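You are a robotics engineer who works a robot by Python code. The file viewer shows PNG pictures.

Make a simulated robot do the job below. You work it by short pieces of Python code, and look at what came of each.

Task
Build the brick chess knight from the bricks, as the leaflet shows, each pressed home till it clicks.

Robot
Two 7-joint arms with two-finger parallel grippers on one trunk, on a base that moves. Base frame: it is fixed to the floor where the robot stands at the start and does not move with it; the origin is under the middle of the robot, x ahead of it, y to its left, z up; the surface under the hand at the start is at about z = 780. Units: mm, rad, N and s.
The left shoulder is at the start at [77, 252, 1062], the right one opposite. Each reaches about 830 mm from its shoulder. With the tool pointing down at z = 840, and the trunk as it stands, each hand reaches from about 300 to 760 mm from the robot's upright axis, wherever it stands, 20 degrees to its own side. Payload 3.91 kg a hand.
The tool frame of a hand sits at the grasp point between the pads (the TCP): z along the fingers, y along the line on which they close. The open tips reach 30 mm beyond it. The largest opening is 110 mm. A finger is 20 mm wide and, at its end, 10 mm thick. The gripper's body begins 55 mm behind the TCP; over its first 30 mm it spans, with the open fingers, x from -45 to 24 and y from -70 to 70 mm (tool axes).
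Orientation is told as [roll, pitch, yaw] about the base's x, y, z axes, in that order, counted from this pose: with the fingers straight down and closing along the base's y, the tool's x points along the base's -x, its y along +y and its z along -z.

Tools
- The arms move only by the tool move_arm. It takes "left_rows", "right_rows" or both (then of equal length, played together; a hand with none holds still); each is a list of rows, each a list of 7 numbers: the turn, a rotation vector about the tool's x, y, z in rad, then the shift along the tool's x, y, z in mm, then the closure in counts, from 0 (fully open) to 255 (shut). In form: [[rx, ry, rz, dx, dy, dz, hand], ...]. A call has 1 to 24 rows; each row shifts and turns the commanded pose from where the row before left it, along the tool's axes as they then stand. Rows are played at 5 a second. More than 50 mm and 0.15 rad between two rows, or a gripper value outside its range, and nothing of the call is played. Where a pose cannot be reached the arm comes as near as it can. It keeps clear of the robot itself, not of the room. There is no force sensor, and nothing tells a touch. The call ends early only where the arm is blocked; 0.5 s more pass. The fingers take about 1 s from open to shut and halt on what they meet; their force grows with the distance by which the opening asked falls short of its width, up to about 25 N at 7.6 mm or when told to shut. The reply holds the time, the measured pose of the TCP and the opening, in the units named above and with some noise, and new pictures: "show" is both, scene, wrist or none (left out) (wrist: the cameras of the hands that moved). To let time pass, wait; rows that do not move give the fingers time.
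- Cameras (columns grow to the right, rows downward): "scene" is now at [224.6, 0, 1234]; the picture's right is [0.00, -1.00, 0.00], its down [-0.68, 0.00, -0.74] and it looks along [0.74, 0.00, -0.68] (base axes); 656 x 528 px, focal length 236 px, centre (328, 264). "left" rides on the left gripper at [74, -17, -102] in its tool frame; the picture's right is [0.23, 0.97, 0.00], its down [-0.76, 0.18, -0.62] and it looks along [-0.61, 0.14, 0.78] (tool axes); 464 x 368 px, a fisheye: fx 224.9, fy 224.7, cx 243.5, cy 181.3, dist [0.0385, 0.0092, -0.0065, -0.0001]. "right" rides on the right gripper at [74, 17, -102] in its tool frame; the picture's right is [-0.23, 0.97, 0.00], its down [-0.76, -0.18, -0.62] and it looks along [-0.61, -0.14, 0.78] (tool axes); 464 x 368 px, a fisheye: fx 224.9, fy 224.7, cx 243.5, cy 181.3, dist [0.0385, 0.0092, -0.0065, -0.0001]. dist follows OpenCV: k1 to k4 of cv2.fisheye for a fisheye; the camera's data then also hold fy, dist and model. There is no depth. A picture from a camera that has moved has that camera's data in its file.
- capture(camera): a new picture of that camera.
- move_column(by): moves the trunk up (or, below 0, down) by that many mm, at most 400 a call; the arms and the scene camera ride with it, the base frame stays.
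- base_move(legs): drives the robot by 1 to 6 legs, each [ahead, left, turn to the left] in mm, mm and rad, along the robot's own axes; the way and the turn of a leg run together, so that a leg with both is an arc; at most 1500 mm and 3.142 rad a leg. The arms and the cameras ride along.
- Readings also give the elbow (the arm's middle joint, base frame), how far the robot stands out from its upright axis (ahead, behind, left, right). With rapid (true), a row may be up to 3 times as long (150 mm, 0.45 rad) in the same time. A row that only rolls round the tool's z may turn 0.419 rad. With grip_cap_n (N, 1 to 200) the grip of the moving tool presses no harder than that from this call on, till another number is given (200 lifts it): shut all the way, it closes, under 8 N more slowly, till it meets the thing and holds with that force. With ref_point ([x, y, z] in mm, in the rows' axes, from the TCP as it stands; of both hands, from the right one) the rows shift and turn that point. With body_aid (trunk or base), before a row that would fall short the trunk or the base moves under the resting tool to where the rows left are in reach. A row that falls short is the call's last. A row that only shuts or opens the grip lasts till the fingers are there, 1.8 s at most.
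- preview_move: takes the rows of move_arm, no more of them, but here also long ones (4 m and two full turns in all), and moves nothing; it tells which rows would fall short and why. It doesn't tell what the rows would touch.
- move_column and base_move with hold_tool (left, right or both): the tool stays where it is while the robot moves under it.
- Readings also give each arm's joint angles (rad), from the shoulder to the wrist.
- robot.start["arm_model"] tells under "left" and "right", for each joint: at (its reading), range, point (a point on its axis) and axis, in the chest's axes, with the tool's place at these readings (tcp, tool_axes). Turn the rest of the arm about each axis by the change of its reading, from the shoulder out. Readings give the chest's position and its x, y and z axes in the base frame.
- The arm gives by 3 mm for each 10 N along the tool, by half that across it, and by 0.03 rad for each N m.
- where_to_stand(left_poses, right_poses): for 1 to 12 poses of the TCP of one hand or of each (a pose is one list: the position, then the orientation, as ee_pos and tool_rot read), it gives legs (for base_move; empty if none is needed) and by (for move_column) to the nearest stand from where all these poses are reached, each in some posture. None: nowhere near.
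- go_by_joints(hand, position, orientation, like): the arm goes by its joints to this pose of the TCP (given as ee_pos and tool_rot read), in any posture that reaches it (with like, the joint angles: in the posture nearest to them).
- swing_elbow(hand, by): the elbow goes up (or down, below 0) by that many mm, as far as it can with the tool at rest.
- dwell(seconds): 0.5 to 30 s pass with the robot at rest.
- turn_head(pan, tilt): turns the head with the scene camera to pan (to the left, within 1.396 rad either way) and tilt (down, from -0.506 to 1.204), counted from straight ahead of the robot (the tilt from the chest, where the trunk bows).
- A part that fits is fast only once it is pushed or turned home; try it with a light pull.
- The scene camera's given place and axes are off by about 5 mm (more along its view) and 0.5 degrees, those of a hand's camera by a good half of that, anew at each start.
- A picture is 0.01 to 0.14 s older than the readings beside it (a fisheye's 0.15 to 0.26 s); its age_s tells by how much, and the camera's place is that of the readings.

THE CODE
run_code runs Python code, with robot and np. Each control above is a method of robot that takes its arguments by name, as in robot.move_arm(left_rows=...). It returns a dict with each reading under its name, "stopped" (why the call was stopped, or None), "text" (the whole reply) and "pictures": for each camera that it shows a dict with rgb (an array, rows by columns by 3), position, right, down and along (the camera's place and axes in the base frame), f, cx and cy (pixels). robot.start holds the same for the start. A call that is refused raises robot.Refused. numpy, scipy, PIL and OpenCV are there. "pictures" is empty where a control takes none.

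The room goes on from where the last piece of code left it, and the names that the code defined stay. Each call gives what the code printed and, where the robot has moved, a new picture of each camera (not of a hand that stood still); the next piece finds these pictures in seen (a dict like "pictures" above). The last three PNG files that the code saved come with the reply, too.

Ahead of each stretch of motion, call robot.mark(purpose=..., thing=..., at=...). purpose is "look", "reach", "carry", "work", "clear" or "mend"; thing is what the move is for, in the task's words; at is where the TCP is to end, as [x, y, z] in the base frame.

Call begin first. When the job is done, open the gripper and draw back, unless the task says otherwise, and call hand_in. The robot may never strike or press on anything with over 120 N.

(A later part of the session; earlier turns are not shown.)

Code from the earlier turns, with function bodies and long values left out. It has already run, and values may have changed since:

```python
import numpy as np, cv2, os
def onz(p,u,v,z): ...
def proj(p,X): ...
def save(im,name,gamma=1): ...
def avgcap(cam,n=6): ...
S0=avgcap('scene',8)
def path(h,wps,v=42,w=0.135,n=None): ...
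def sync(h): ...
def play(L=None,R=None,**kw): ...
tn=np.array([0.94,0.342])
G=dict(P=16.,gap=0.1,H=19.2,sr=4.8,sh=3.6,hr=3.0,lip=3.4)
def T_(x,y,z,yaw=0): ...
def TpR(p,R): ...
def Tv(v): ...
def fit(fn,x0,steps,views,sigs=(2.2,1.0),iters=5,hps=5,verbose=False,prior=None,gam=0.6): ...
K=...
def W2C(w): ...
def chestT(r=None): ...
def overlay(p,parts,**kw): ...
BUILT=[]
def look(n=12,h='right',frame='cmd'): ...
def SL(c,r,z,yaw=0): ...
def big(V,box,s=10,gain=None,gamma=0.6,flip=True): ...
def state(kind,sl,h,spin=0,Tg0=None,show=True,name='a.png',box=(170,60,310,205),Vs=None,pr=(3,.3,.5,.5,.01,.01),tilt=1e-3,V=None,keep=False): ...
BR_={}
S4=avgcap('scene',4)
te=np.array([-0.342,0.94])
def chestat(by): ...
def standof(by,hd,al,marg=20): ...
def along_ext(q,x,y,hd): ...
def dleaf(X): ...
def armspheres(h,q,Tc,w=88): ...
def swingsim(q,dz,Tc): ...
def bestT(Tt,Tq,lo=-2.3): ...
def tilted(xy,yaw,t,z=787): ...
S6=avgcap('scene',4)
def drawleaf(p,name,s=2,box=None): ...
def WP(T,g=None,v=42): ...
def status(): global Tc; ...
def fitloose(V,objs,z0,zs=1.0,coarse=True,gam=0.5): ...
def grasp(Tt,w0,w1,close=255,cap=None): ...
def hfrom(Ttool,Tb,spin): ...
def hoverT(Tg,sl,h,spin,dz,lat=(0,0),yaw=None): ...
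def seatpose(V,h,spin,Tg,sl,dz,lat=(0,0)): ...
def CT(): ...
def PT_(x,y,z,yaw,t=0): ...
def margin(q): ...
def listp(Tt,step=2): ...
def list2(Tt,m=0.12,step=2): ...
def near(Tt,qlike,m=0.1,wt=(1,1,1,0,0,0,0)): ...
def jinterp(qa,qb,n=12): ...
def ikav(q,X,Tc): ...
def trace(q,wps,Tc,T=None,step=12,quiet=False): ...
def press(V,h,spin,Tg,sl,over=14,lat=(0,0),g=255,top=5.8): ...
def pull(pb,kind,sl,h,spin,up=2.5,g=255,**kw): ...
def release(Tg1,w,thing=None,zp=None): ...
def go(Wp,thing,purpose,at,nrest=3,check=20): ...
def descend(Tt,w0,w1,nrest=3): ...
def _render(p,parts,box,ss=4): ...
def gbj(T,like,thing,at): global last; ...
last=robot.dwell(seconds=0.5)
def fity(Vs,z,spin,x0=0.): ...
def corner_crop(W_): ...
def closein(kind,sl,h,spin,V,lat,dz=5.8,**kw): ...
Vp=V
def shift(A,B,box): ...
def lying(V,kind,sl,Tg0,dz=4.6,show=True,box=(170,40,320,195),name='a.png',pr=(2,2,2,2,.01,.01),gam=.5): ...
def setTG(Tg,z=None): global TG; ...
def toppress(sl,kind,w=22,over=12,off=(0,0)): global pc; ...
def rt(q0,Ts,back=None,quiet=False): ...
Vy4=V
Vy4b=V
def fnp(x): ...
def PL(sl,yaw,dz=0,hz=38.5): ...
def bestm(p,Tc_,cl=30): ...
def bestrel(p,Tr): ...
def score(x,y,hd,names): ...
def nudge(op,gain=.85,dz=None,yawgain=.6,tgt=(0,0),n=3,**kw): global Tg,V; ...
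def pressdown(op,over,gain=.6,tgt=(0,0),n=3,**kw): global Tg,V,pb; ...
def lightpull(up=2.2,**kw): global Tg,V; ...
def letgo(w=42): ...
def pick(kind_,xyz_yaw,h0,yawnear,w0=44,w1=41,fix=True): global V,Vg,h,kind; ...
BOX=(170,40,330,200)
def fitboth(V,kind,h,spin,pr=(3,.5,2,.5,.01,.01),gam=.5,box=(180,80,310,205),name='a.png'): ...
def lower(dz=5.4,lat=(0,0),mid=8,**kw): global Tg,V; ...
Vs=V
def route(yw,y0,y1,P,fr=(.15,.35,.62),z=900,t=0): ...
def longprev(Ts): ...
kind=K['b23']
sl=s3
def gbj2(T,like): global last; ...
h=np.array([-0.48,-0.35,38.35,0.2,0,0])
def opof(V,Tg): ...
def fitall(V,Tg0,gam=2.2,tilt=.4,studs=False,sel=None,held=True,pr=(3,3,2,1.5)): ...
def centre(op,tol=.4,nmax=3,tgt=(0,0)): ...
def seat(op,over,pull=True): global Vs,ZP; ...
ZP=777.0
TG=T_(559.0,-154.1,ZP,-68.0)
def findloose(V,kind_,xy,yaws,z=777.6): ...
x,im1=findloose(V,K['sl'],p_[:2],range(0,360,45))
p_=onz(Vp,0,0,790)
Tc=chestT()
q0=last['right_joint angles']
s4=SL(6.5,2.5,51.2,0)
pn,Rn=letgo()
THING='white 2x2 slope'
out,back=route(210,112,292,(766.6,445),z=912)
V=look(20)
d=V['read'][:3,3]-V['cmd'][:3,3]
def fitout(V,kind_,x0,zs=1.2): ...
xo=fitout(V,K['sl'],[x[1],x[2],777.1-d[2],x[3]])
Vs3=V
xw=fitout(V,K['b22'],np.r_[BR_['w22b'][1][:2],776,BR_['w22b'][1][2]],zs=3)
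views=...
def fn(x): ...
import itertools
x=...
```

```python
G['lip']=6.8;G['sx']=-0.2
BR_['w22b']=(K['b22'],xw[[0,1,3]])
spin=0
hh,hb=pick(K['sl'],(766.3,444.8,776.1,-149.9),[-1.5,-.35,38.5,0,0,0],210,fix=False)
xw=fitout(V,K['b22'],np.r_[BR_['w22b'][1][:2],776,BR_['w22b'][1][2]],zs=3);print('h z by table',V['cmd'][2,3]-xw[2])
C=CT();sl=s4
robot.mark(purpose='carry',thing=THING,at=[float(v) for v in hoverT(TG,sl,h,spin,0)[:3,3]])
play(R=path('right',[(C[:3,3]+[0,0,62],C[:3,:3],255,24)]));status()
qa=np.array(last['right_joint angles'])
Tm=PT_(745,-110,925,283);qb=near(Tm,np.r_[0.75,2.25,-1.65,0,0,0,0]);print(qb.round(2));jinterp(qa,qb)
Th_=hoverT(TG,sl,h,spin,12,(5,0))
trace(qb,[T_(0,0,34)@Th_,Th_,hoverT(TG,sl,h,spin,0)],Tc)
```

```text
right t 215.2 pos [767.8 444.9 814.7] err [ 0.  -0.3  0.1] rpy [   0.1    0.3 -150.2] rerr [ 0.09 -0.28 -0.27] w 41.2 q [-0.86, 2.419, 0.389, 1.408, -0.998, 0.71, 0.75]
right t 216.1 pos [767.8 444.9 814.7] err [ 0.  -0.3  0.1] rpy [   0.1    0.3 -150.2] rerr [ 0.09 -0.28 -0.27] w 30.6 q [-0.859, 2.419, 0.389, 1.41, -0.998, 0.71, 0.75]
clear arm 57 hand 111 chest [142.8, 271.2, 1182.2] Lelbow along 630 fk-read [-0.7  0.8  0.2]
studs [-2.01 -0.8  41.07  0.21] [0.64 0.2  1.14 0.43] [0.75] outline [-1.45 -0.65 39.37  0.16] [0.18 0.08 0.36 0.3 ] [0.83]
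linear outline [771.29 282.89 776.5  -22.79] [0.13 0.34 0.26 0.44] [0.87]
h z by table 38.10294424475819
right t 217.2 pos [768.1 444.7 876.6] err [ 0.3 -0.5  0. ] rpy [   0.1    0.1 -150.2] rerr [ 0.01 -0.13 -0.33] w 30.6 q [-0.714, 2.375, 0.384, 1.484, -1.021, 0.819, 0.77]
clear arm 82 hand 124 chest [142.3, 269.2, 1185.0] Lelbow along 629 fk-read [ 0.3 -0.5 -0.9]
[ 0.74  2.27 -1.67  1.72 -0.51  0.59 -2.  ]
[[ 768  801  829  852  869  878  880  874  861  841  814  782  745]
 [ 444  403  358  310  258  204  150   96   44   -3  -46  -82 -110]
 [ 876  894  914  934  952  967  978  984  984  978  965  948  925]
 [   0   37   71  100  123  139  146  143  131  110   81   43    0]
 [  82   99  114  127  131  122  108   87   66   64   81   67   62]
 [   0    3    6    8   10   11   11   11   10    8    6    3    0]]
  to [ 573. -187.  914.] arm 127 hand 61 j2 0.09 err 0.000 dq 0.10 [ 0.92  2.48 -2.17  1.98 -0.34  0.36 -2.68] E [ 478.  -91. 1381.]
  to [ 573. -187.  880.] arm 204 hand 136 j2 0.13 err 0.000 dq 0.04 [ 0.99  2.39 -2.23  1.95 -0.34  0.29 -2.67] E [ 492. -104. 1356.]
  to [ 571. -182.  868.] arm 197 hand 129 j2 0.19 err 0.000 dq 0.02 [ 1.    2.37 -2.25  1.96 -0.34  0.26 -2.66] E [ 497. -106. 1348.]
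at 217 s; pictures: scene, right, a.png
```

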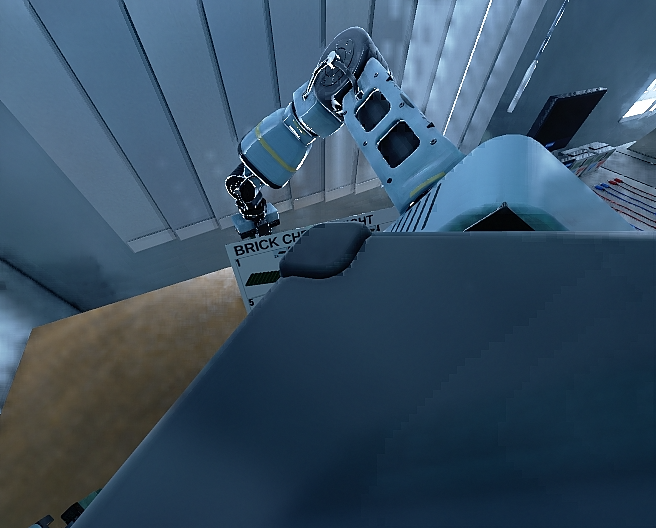

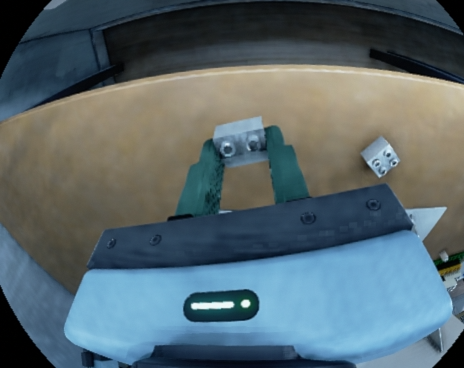

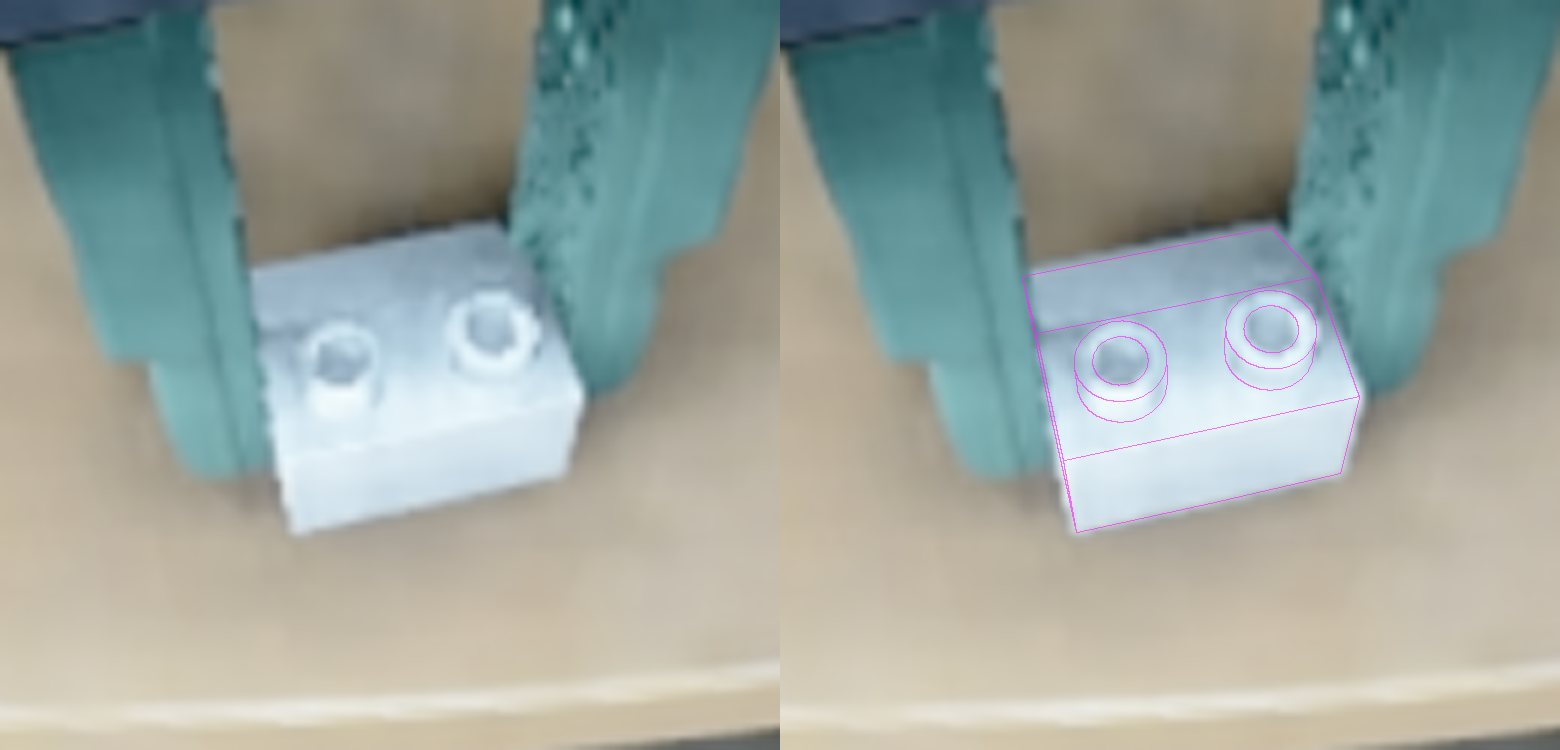

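```python
h=np.array([-0.85,-0.45,38.25,0.1,0,0]);Th_=hoverT(TG,sl,h,spin,12,(5,0))
gbj2(Tm,qb)
if not last['stopped']:
    ok=go([(T_(0,0,34)@Th_,255),(Th_,None,18)],THING,'carry',hoverT(TG,sl,h,spin,0)[:3,3])
    V=look(20)
    hh,hb=fitboth(V,kind,h,spin,pr=(3,.5,.2,.5,.01,.01),name='b.png')
    V,h_,Tg,op=state(kind,sl,h,spin,keep=True,box=BOX,V=V)
    T_g,x,sd,q=fitall(V,Tg);print(x.round(2),opof(V,T_g).round(2))
```

```text
219.7 stopped (right hand): the arm was blocked; the commanded pose is now the measured one [860.0, 254.7, 951.2] [   6.    -9.1 -105.4] [-0.222, 2.327, -0.276, 1.536, -0.841, 0.874, -0.456] 30.6
clear arm 140 hand 123 chest [144.1, 275.0, 1181.2] Lelbow along 633 fk-read [ 0.2 -0.5  0.4]
at 220 s; pictures: scene, right, left
```

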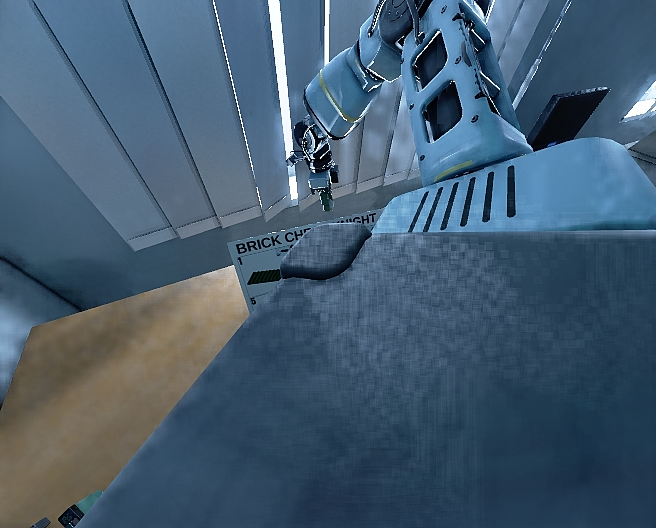

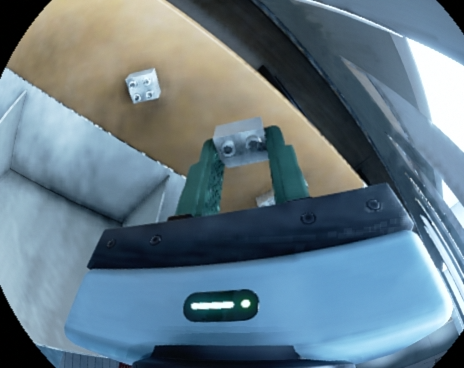

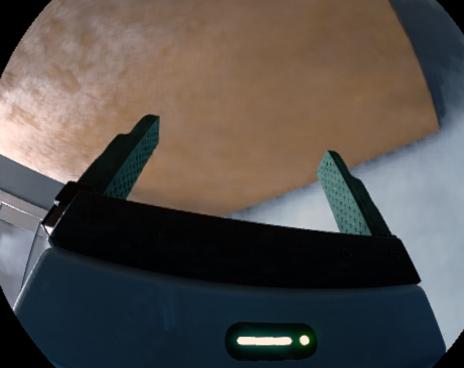

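```python
print(last['text'])
sync('right')
Ps=avgcap('scene',8);V=look(12)
save(big(Ps,(100,0,520,300),s=3,flip=False,gain=1.2),'a.png')
save(big(V,(0,0,464,368),s=3,gain=1.0),'b.png')
s=armspheres('right',last['right_joint angles'],chestT());print(np.c_[s[:,:3],s[:,:2]@tn+s[:,3]].round()[14:])
for s_ in np.linspace(.2,.5,7):
    q=qa+(qb-qa)*s_;s=armspheres('right',q,Tc,w=31);i=np.argmax(s[:,:2]@tn+s[:,3]);print(round(s_,2),i,s[i].round(),round(s[i,:2]@tn+s[i,3]))
```

```text
t: 219.7
left_ee_pos: [202.9, 670.9, 887.6]
left_tool_rot: [0.004, -0.385, 0.86]
left_gripper_width: 109.8
left_joint angles: [0.838, 0.55, -0.721, 2.339, -2.639, 1.911, -2.29]
left_elbow: [-114.4, 631.7, 917.7]
right_ee_pos: [860.0, 254.7, 951.2]
right_tool_rot: [0.104, -0.159, -1.84]
right_gripper_width: 30.6
right_joint angles: [-0.222, 2.327, -0.276, 1.536, -0.841, 0.874, -0.456]
right_elbow: [658.2, 148.5, 1338.9]
trunk travel left (down, up): [-434.0, 80.0]
robot x, y, heading: [127.2, 241.1, 1.0]
stands out: [521.0, 280.0, 488.0, 664.0]
chest position: [144.1, 275.0, 1181.2]
chest axes: [[0.4959, 0.7737, -0.3943], [-0.8423, 0.539, -0.0018], [0.2111, 0.333, 0.919]]
head pan, tilt: [-1.098, 0.848]
stopped (right hand): the arm was blocked; the commanded pose is now the measured one
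[[ 792.  247. 1198.  893.]
 [ 849.  289. 1138.  953.]
 [ 851.  281. 1099.  942.]
 [ 853.  275. 1065.  941.]
 [ 810.  269. 1022.  895.]
 [ 853.  258. 1027.  932.]
 [ 897.  247. 1032.  969.]
 [ 891.  346. 1047.  988.]
 [ 886.  336. 1076.  974.]
 [ 809.  272.  976.  868.]
 [ 811.  267.  946.  868.]
 [ 813.  262.  922.  868.]
 [ 908.  247.  986.  952.]
 [ 909.  241.  957.  951.]
 [ 911.  237.  932.  951.]]
0.2 21 [ 894.  401. 1023.   32.] 1010
0.25 21 [ 902.  378. 1034.   32.] 1009
0.3 21 [ 908.  353. 1044.   32.] 1006
0.35 21 [ 912.  326. 1053.   32.] 1000
0.4 21 [ 913.  298. 1061.   32.] 992
0.45 21 [ 912.  269. 1068.   32.] 981
0.5 21 [ 909.  239. 1073.   32.] 968
at 220 s; pictures: a.png, b.png
```

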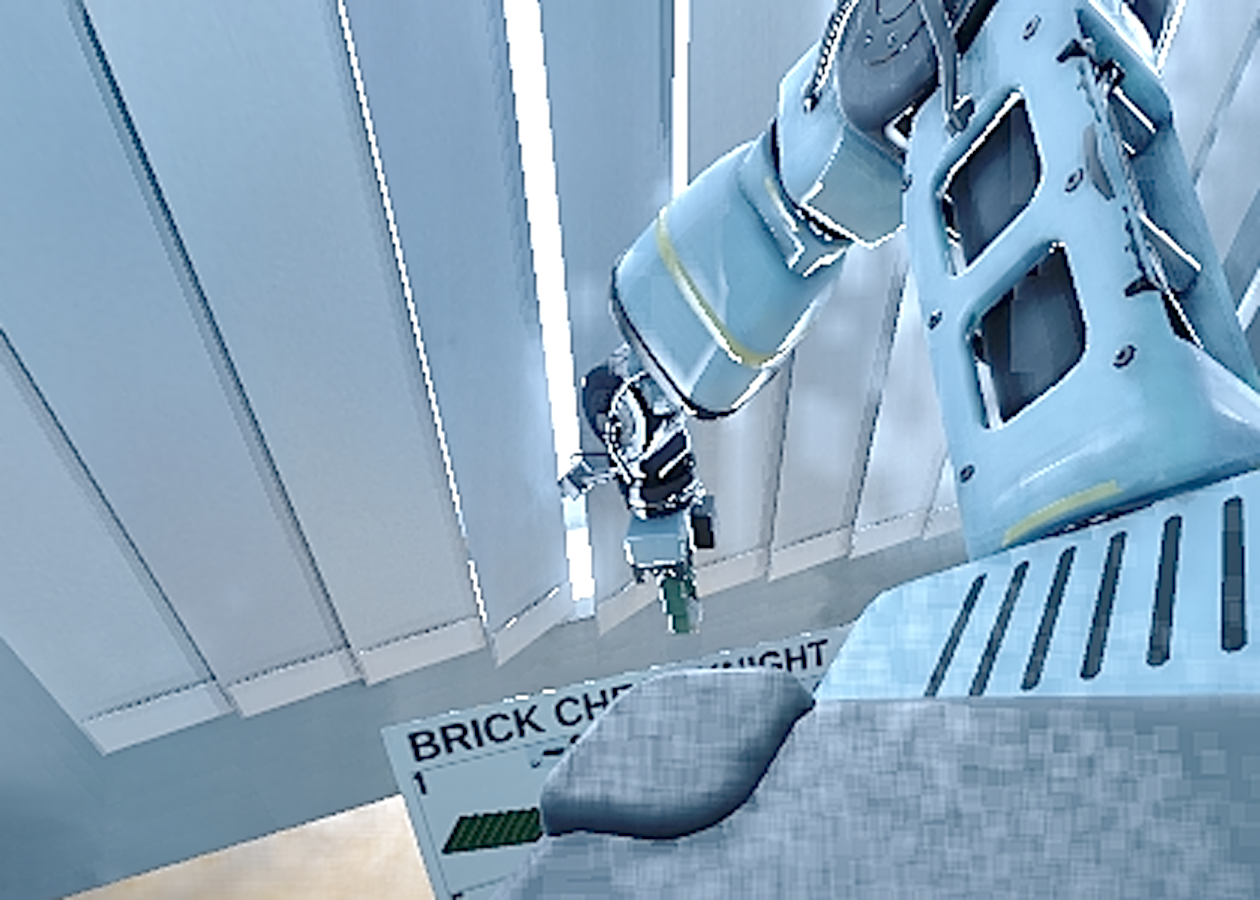

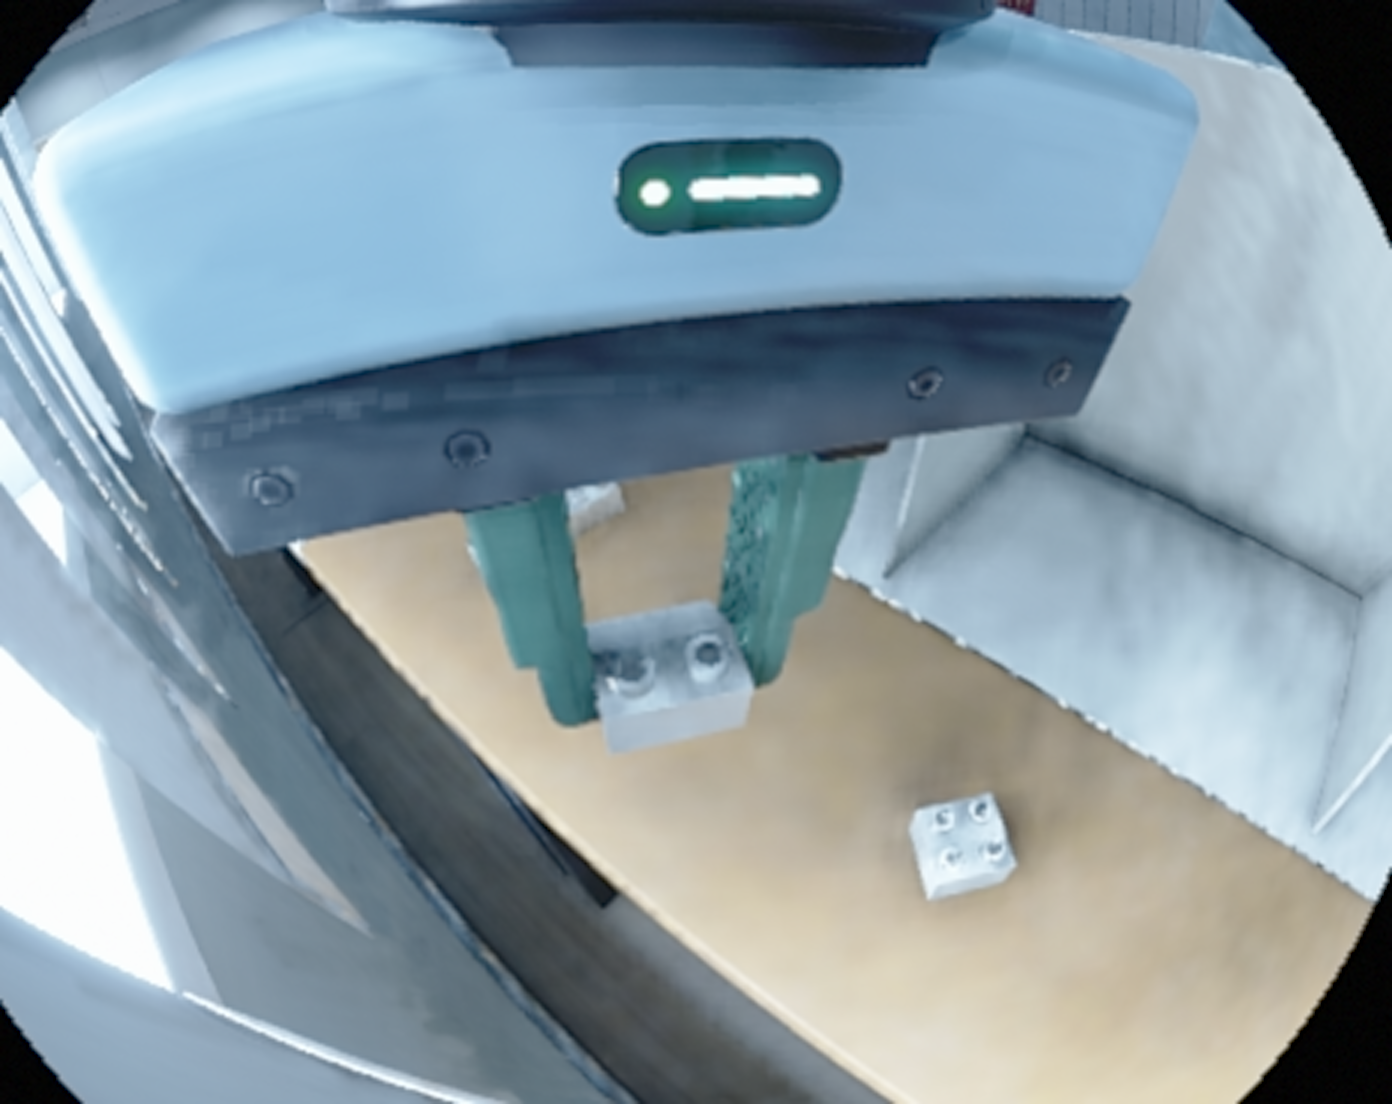

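```python
pics={}
for n,v in list(globals().items()):
    if isinstance(v,dict) and 'rgb' in v and 'position' in v: pics[n]=v
    elif isinstance(v,dict) and 'pictures' in v and v['pictures']:
        for c,p in v['pictures'].items(): pics[n+'.'+c]=p
    elif isinstance(v,(list,tuple)) and len(v) and isinstance(v[0],dict) and 'rgb' in v[0]:
        for i,p in enumerate(v): pics['%s[%d]'%(n,i)]=p
for c,p in robot.start['pictures'].items(): pics['start.'+c]=p
for n,p in pics.items(): print(n,p['rgb'].shape[:2],np.round(p['position']),np.round(p['along'],2))
save(big(robot.start['pictures']['scene'],(0,0,656,528),s=2,flip=False,gain=1.2),'a.png')
```

```text
S (528, 656) [ 225.    0. 1234.] [ 0.74  0.   -0.68]
S0 (528, 656) [ 225.    0. 1234.] [ 0.74  0.   -0.68]
L0 (368, 464) [ 356.  178. 1126.] [ 0.61  0.14 -0.78]
LA (368, 464) [ 404.  305. 1055.] [ 0.92  0.38 -0.02]
S1 (528, 656) [ 223.   15. 1233.] [ 0.72  0.13 -0.69]
R1 (368, 464) [ 417. -278. 1071.] [ 0.61  0.08 -0.78]
LB (368, 464) [356. 279. 941.] [ 0.92  0.38 -0.02]
LC (368, 464) [403.  88. 934.] [ 0.92  0.38 -0.02]
S2 (528, 656) [ 223.   15. 1230.] [ 0.72  0.13 -0.69]
R2 (368, 464) [ 660. -129. 1028.] [ 0.82  0.21 -0.53]
R3 (368, 464) [739. -30. 979.] [-0.58 -0.24 -0.78]
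V (368, 464) [ 890.  340. 1044.] [-0.25 -0.69 -0.68]
Vpre (368, 464) [ 743. -196.  920.] [-0.55  0.3  -0.78]
Vheld[0] (368, 464) [ 400. -266.  918.] [ 0.57  0.26 -0.78]
Vheld[1] (368, 464) [ 511. -177.  953.] [ 0.62  0.09 -0.78]
Vs (368, 464) [ 568. -223.  977.] [-0.1   0.62 -0.78]
V2 (368, 464) [ 645. -170.  931.] [-0.62 -0.1  -0.78]
W_ (368, 464) [ 568. -223.  977.] [-0.1   0.62 -0.78]
Sx (528, 656) [ 222.   15. 1231.] [ 0.72  0.13 -0.68]
Vfirst[0] (368, 464) [744. -36. 922.] [-0.58 -0.24 -0.78]
Vfirst[1] (368, 464) [ 644. -171.  933.] [-0.62 -0.09 -0.78]
R2c (368, 464) [ 659. -130. 1030.] [ 0.83  0.21 -0.52]
R3c (368, 464) [739. -30. 982.] [-0.58 -0.25 -0.78]
S3 (528, 656) [ 220.   15. 1235.] [ 0.72  0.13 -0.68]
R2d (368, 464) [ 655. -131. 1030.] [ 0.83  0.21 -0.52]
S4 (528, 656) [ 125.   15. 1424.] [ 0.72  0.13 -0.69]
R4 (368, 464) [ 560. -298. 1234.] [-0.53 -0.33 -0.78]
S5 (528, 656) [ 224.  264. 1420.] [ 0.66 -0.06 -0.75]
Lx (368, 464) [146. 574. 956.] [ 0.45  0.74 -0.49]
S6 (528, 656) [ 255.  313. 1347.] [ 0.66 -0.06 -0.75]
Vp (368, 464) [ 507. -180.  932.] [ 0.62  0.09 -0.78]
V_ (368, 464) [ 507. -180.  932.] [ 0.62  0.09 -0.78]
Vh (368, 464) [850. 159. 963.] [-0.39  0.49 -0.78]
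Vl (368, 464) [ 508. -180.  932.] [ 0.62  0.09 -0.78]
Vn (368, 464) [ 508. -180.  945.] [ 0.62  0.09 -0.78]
Vly (368, 464) [ 508. -181.  962.] [ 0.62  0.09 -0.78]
Vg (368, 464) [840. 468. 920.] [-0.6  -0.18 -0.78]
Vy4 (368, 464) [828. 400. 963.] [-0.55 -0.3  -0.78]
Vy4b (368, 464) [828. 401. 922.] [-0.55 -0.3  -0.78]
Vk (368, 464) [ 558. -201.  955.] [-0.09  0.62 -0.78]
Vw (368, 464) [ 579. -251.  965.] [-0.1   0.62 -0.78]
Vs3 (368, 464) [839. 467. 969.] [-0.6  -0.18 -0.78]
Ps (528, 656) [ 257.  321. 1344.] [ 0.66 -0.07 -0.75]
start.scene (528, 656) [ 225.    0. 1234.] [ 0.74  0.   -0.68]
start.right (368, 464) [ 278.  -86. 1208.] [ 0.61 -0.14 -0.78]
start.left (368, 464) [ 356.  178. 1126.] [ 0.61  0.14 -0.78]
at 220 s; pictures: a.png
```

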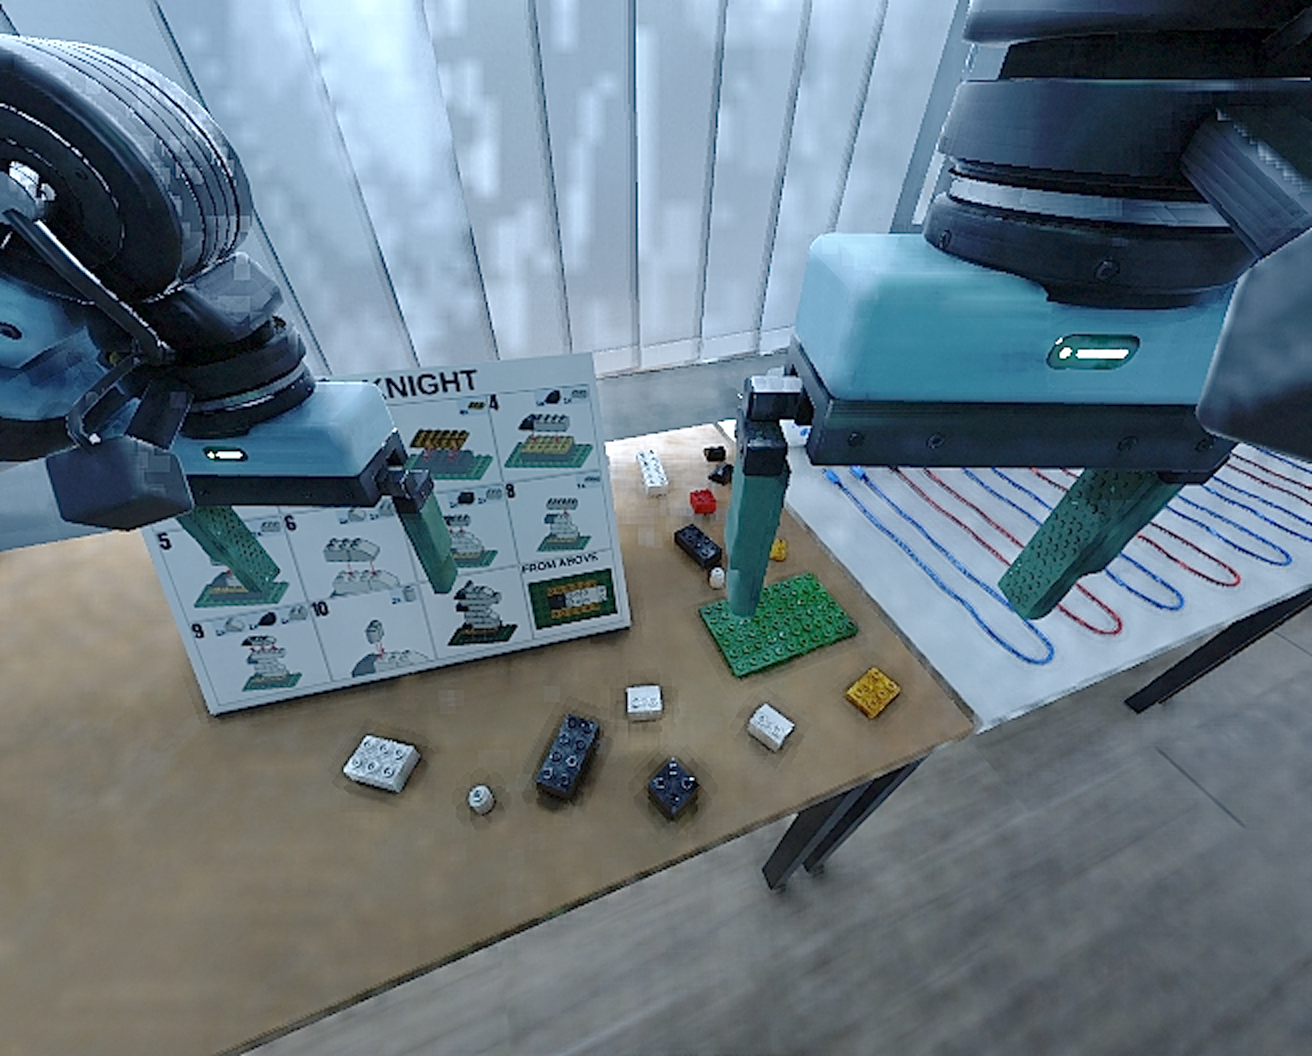

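```python
def wallview(p,N,a0=-700,a1=800,z0=850,z1=1350,s=1.0):
    A,Z=np.meshgrid(np.arange(a1,a0,-1/s),np.arange(z1,z0,-1/s))
    X=np.stack([N*tn[0]+A*te[0],N*tn[1]+A*te[1],Z],-1);uv=proj(p,X).astype(np.float32)
    im=cv2.remap(p['rgb'].astype(np.float32),uv[...,0],uv[...,1],cv2.INTER_CUBIC);im=np.ascontiguousarray(np.clip(im*1.3,0,255).astype(np.uint8))
    for a in range(a0,a1,100): cv2.line(im,(int((a1-a)*s),0),(int((a1-a)*s),12),(255,0,0));cv2.putText(im,str(a),(int((a1-a)*s)-12,26),0,.4,(255,0,0))
    for z in range(z0+50,z1,50): cv2.line(im,(0,int((z1-z)*s)),(12,int((z1-z)*s)),(255,0,0));cv2.putText(im,str(z),(14,int((z1-z)*s)+4),0,.4,(255,0,0))
    return im
print(tn,te)
save(np.vstack([wallview(p,1000,z1=1200) for p in (S0,S4,S6,Ps)]),'a.png')
```

```text
[0.94  0.342] [-0.342  0.94 ]
at 220 s; pictures: a.png
```

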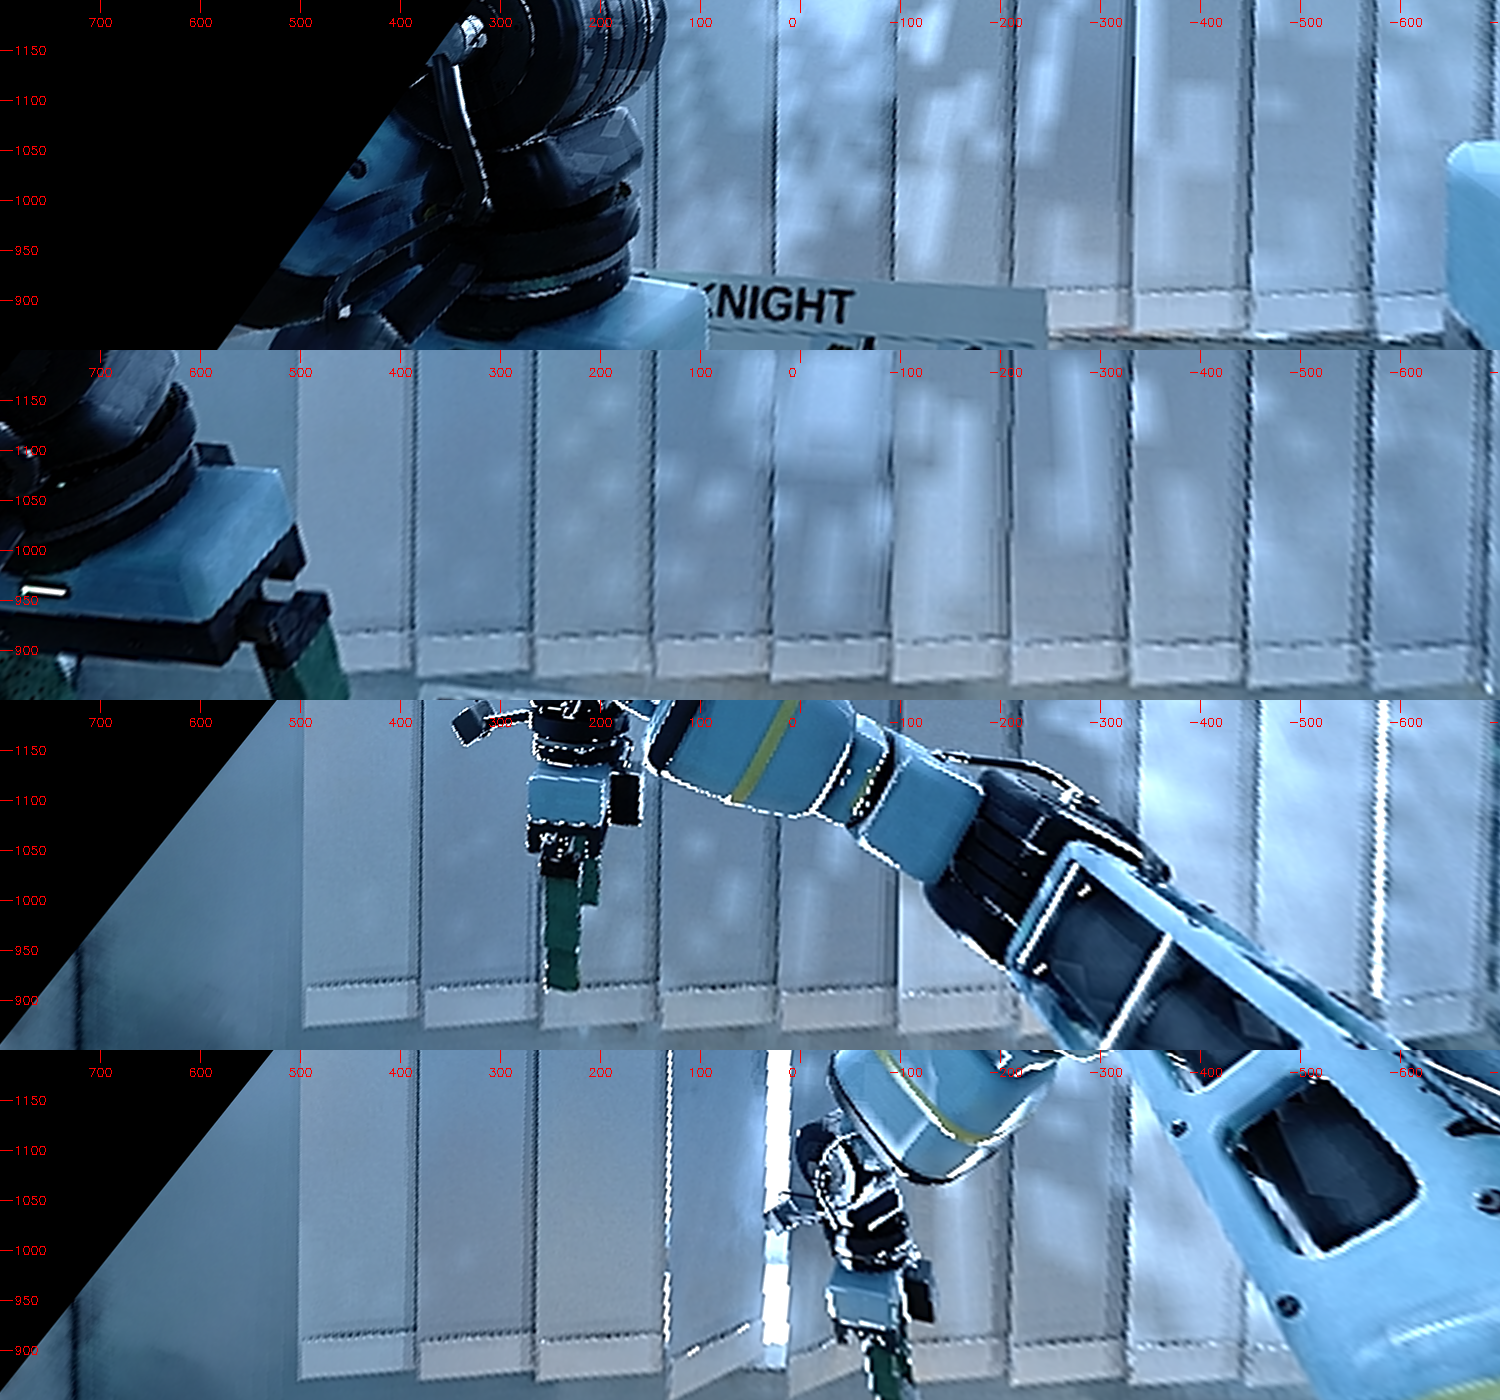

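```python
def planview(p,z,a0=-300,a1=350,n0=900,n1=1120,s=2.2):
    A,N=np.meshgrid(np.arange(a1,a0,-1/s),np.arange(n1,n0,-1/s))
    X=np.stack([N*tn[0]+A*te[0],N*tn[1]+A*te[1],0*A+z],-1);uv=proj(p,X).astype(np.float32)
    im=cv2.remap(p['rgb'].astype(np.float32),uv[...,0],uv[...,1],cv2.INTER_CUBIC);lo,hi=np.percentile(im,[8,93]);im=np.ascontiguousarray(np.clip((im-lo)/(hi-lo)*230+10,0,255).astype(np.uint8))
    for a in range(a0,a1,50): cv2.line(im,(int((a1-a)*s),0),(int((a1-a)*s),12),(255,0,0));cv2.putText(im,str(a),(int((a1-a)*s)-12,26),0,.4,(255,0,0))
    for n in range(n0+20,n1,20): cv2.line(im,(0,int((n1-n)*s)),(12,int((n1-n)*s)),(255,0,0));cv2.putText(im,str(n),(14,int((n1-n)*s)+4),0,.4,(255,0,0))
    return im
Ps=avgcap('scene',24)
save(np.vstack([planview(p,872) for p in (S4,Ps,V)]),'a.png')
```

```text
at 220 s; pictures: a.png
```

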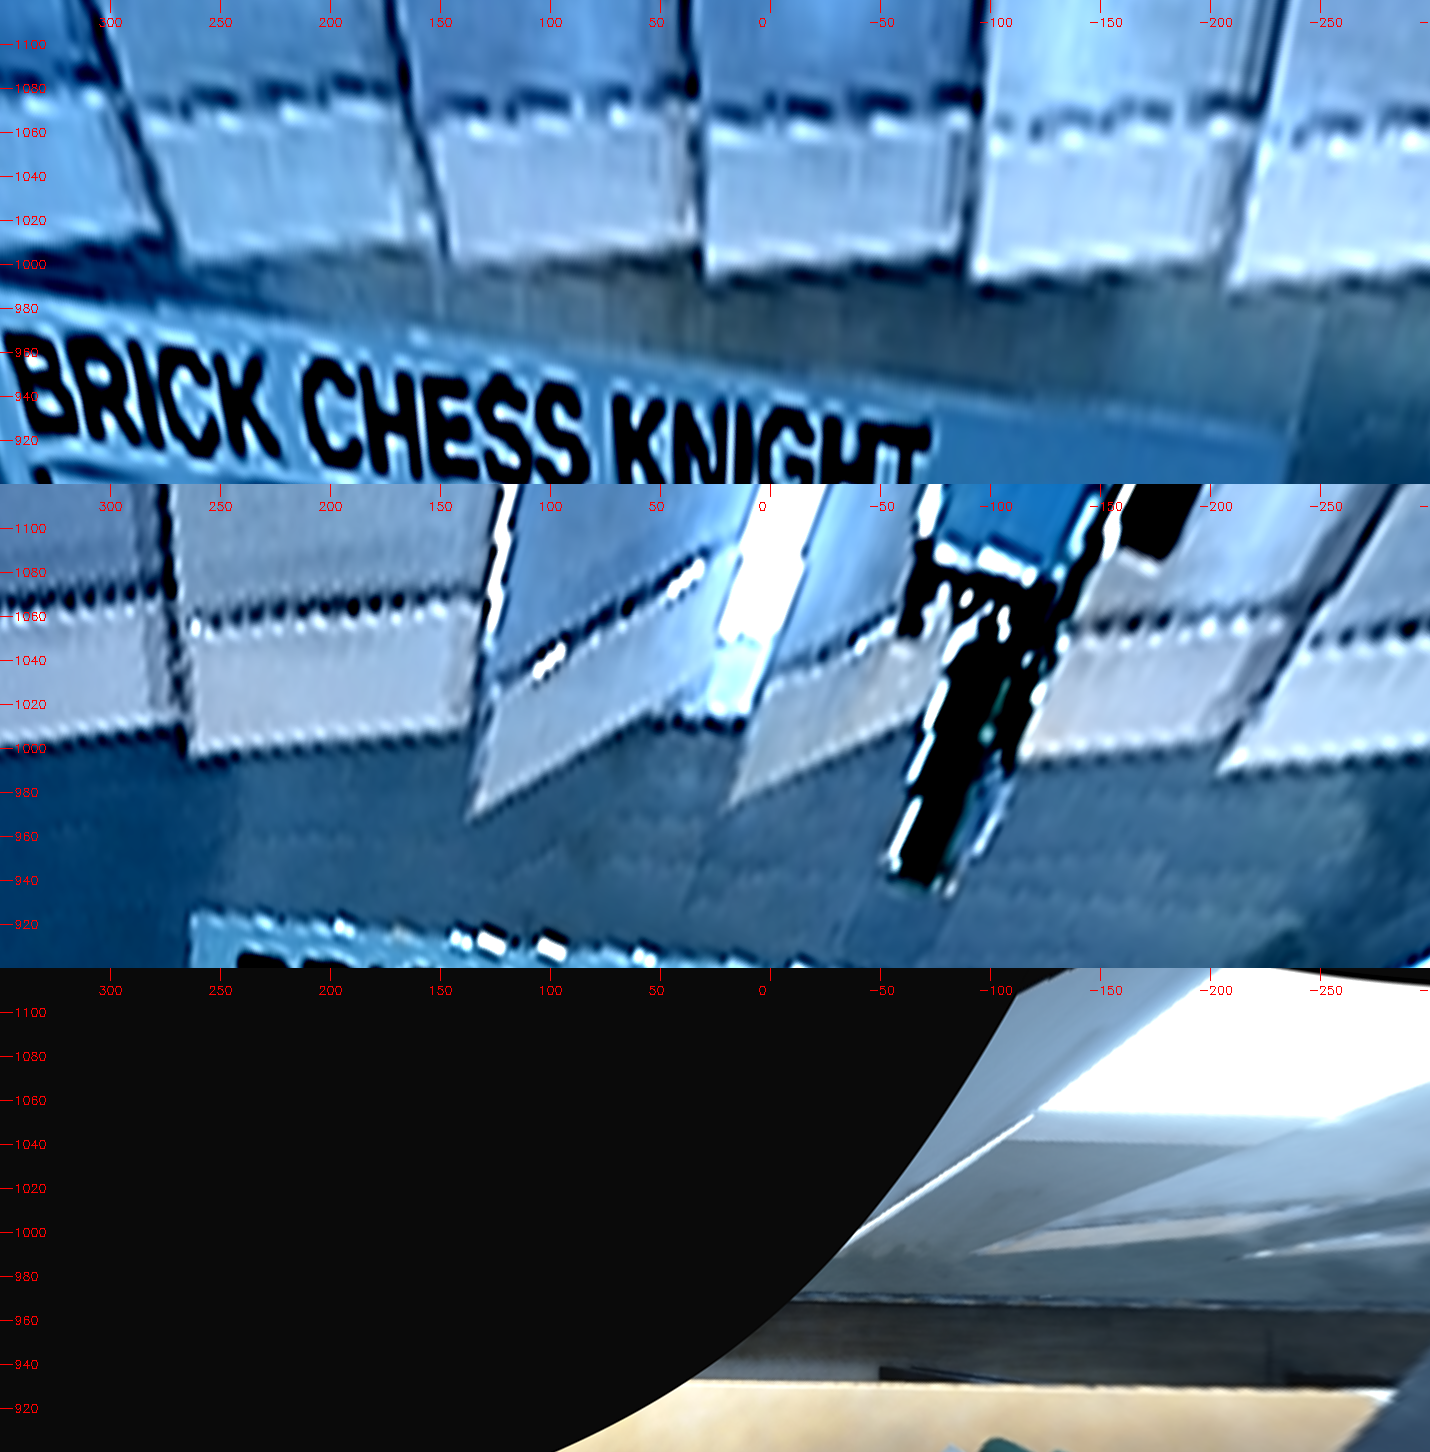

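```python
def dblind(s):
    a=s[:,:2]@te;n=s[:,:2]@tn;BN=np.where((a>-40)&(a<190),BLN,986.)
    return np.hypot(np.maximum(BN-n,0),np.maximum(868-s[:,2],0))-s[:,3]
BLN=965.
def clear(h,q,Tc,parts=False):
    s=armspheres(h,q,Tc,w=56);d=np.minimum(dleaf(s[:,:3])-s[:,3],dblind(s))
    return (d[:16].min(),d[16:].min()) if parts else d.min()
Tc=chestT();q0=last['right_joint angles'];C=CT()
T1=T_(*(-45*np.r_[tn,0]))@C
Th_=hoverT(TG,sl,h,spin,12,(5,0))
Wp=[(T1,255,15),(PT_(815,190,940,258),255,30),(PT_(830,60,925,266),None),(PT_(750,-110,925,283),None),(T_(0,0,34)@Th_,None),(Th_,None,18)]
q=trace(q0,[w[0] for w in Wp],Tc)
```

```text
to [818. 239. 951.] arm 27 hand -8 j2 0.19 err 0.000 dq 0.07 [-0.1   2.37 -0.39  1.75 -0.89  0.77 -0.37] E [ 642.  142. 1363.]
  to [815. 190. 940.] arm 63 hand 28 j2 0.24 err 0.000 dq 0.08 [ 0.19  2.19 -0.62  1.77 -0.88  0.74 -0.61] E [ 637.   56. 1344.]
  to [830.  60. 925.] arm 82 hand 55 j2 0.39 err 0.000 dq 0.05 [ 0.52  2.12 -1.07  1.66 -0.83  0.75 -1.1 ] E [ 615.   -8. 1326.]
  to [ 750. -110.  925.] arm 78 hand 50 j2 0.28 err 0.000 dq 0.05 [ 0.98  2.28 -1.71  1.69 -0.77  0.7  -1.82] E [ 536.  -83. 1336.]
  to [ 573. -187.  913.] arm 128 hand 62 j2 0.08 err 0.000 dq 0.10 [ 0.95  2.49 -2.19  1.96 -0.35  0.38 -2.68] E [ 475.  -87. 1378.]
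  to [ 573. -187.  879.] arm 204 hand 136 j2 0.12 err 0.000 dq 0.04 [ 1.02  2.41 -2.25  1.93 -0.36  0.31 -2.66] E [ 488. -100. 1353.]
at 220 s; pictures: none, as the robot has not moved
```

```python
robot.mark(purpose="mend",thing=THING,at=[float(v) for v in T1[:3,3]])
play(R=path('right',[WP(T1,255,15)]));status()
if not last['stopped']:
    ok=go(Wp[1:],THING,'carry',hoverT(TG,sl,h,spin,0)[:3,3])
    V=look(20)
    hh,hb=fitboth(V,kind,h,spin,pr=(3,.5,.2,.5,.01,.01),name=None)
    V,h_,Tg,op=state(kind,sl,h,spin,keep=True,box=BOX,V=V)
    T_g,x,sd,q=fitall(V,Tg);print(x.round(2),opof(V,T_g).round(2))
Ps2=avgcap('scene',20);save(np.vstack([planview(p,872) for p in (Ps,Ps2)]),'b.png')
```

```text
right t 220.9 pos [817.  238.3 948.6] err [-0.7 -1.  -2.6] rpy [   4.1   -8.4 -107.7] rerr [ 1.23  1.53 -2.51] w 30.6 q [-0.098, 2.344, -0.384, 1.724, -0.86, 0.803, -0.361]
clear arm 54 hand 18 chest [143.5, 272.2, 1179.8] Lelbow along 632 fk-read [-0.3 -0.6 -0.7]
sim worst clear 25 margin 0.07 err 0.000 dq 0.10 q6min 0.31 [ 1.01  2.41 -2.24  1.94 -0.36  0.31 -2.66]
right t 225.2 pos [ 554.3 -178.6  885.9] err [-18.7   8.8   6.5] rpy [ -0.5   1.4 -70.6] rerr [ 1.11  0.97 -2.54] w 31.2 q [1.086, 2.498, -2.248, 1.991, -0.648, 0.358, -2.388]
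clear arm 208 hand 141 chest [140.8, 272.5, 1181.4] Lelbow along 632 fk-read [-2.4 -0.6 -1.2]
studs [ 0.27 -0.29 38.46 -0.05] [0.29 0.23 0.2  0.47] [0.53] outline [-1.27 -0.6  38.45  0.01] [0.13 0.14 0.18 0.35] [0.74]
held [-0.85 -0.45 38.25  0.1   0.    0.  ] None plate [ 562.24 -152.69  762.35  -64.98    0.     -0.  ] [0.26] 
  OFFSET (plate axes) [ 4.86 -5.48 27.55 -3.02] read-cmd [-18.7   8.8   6.5]
[ 561.9  -152.47  762.97  -64.93   -0.46   -0.06] [ 5.28 -5.92 26.85 -3.07  0.46  0.08]
at 225 s; pictures: scene, right, left, a.png, b.png
```

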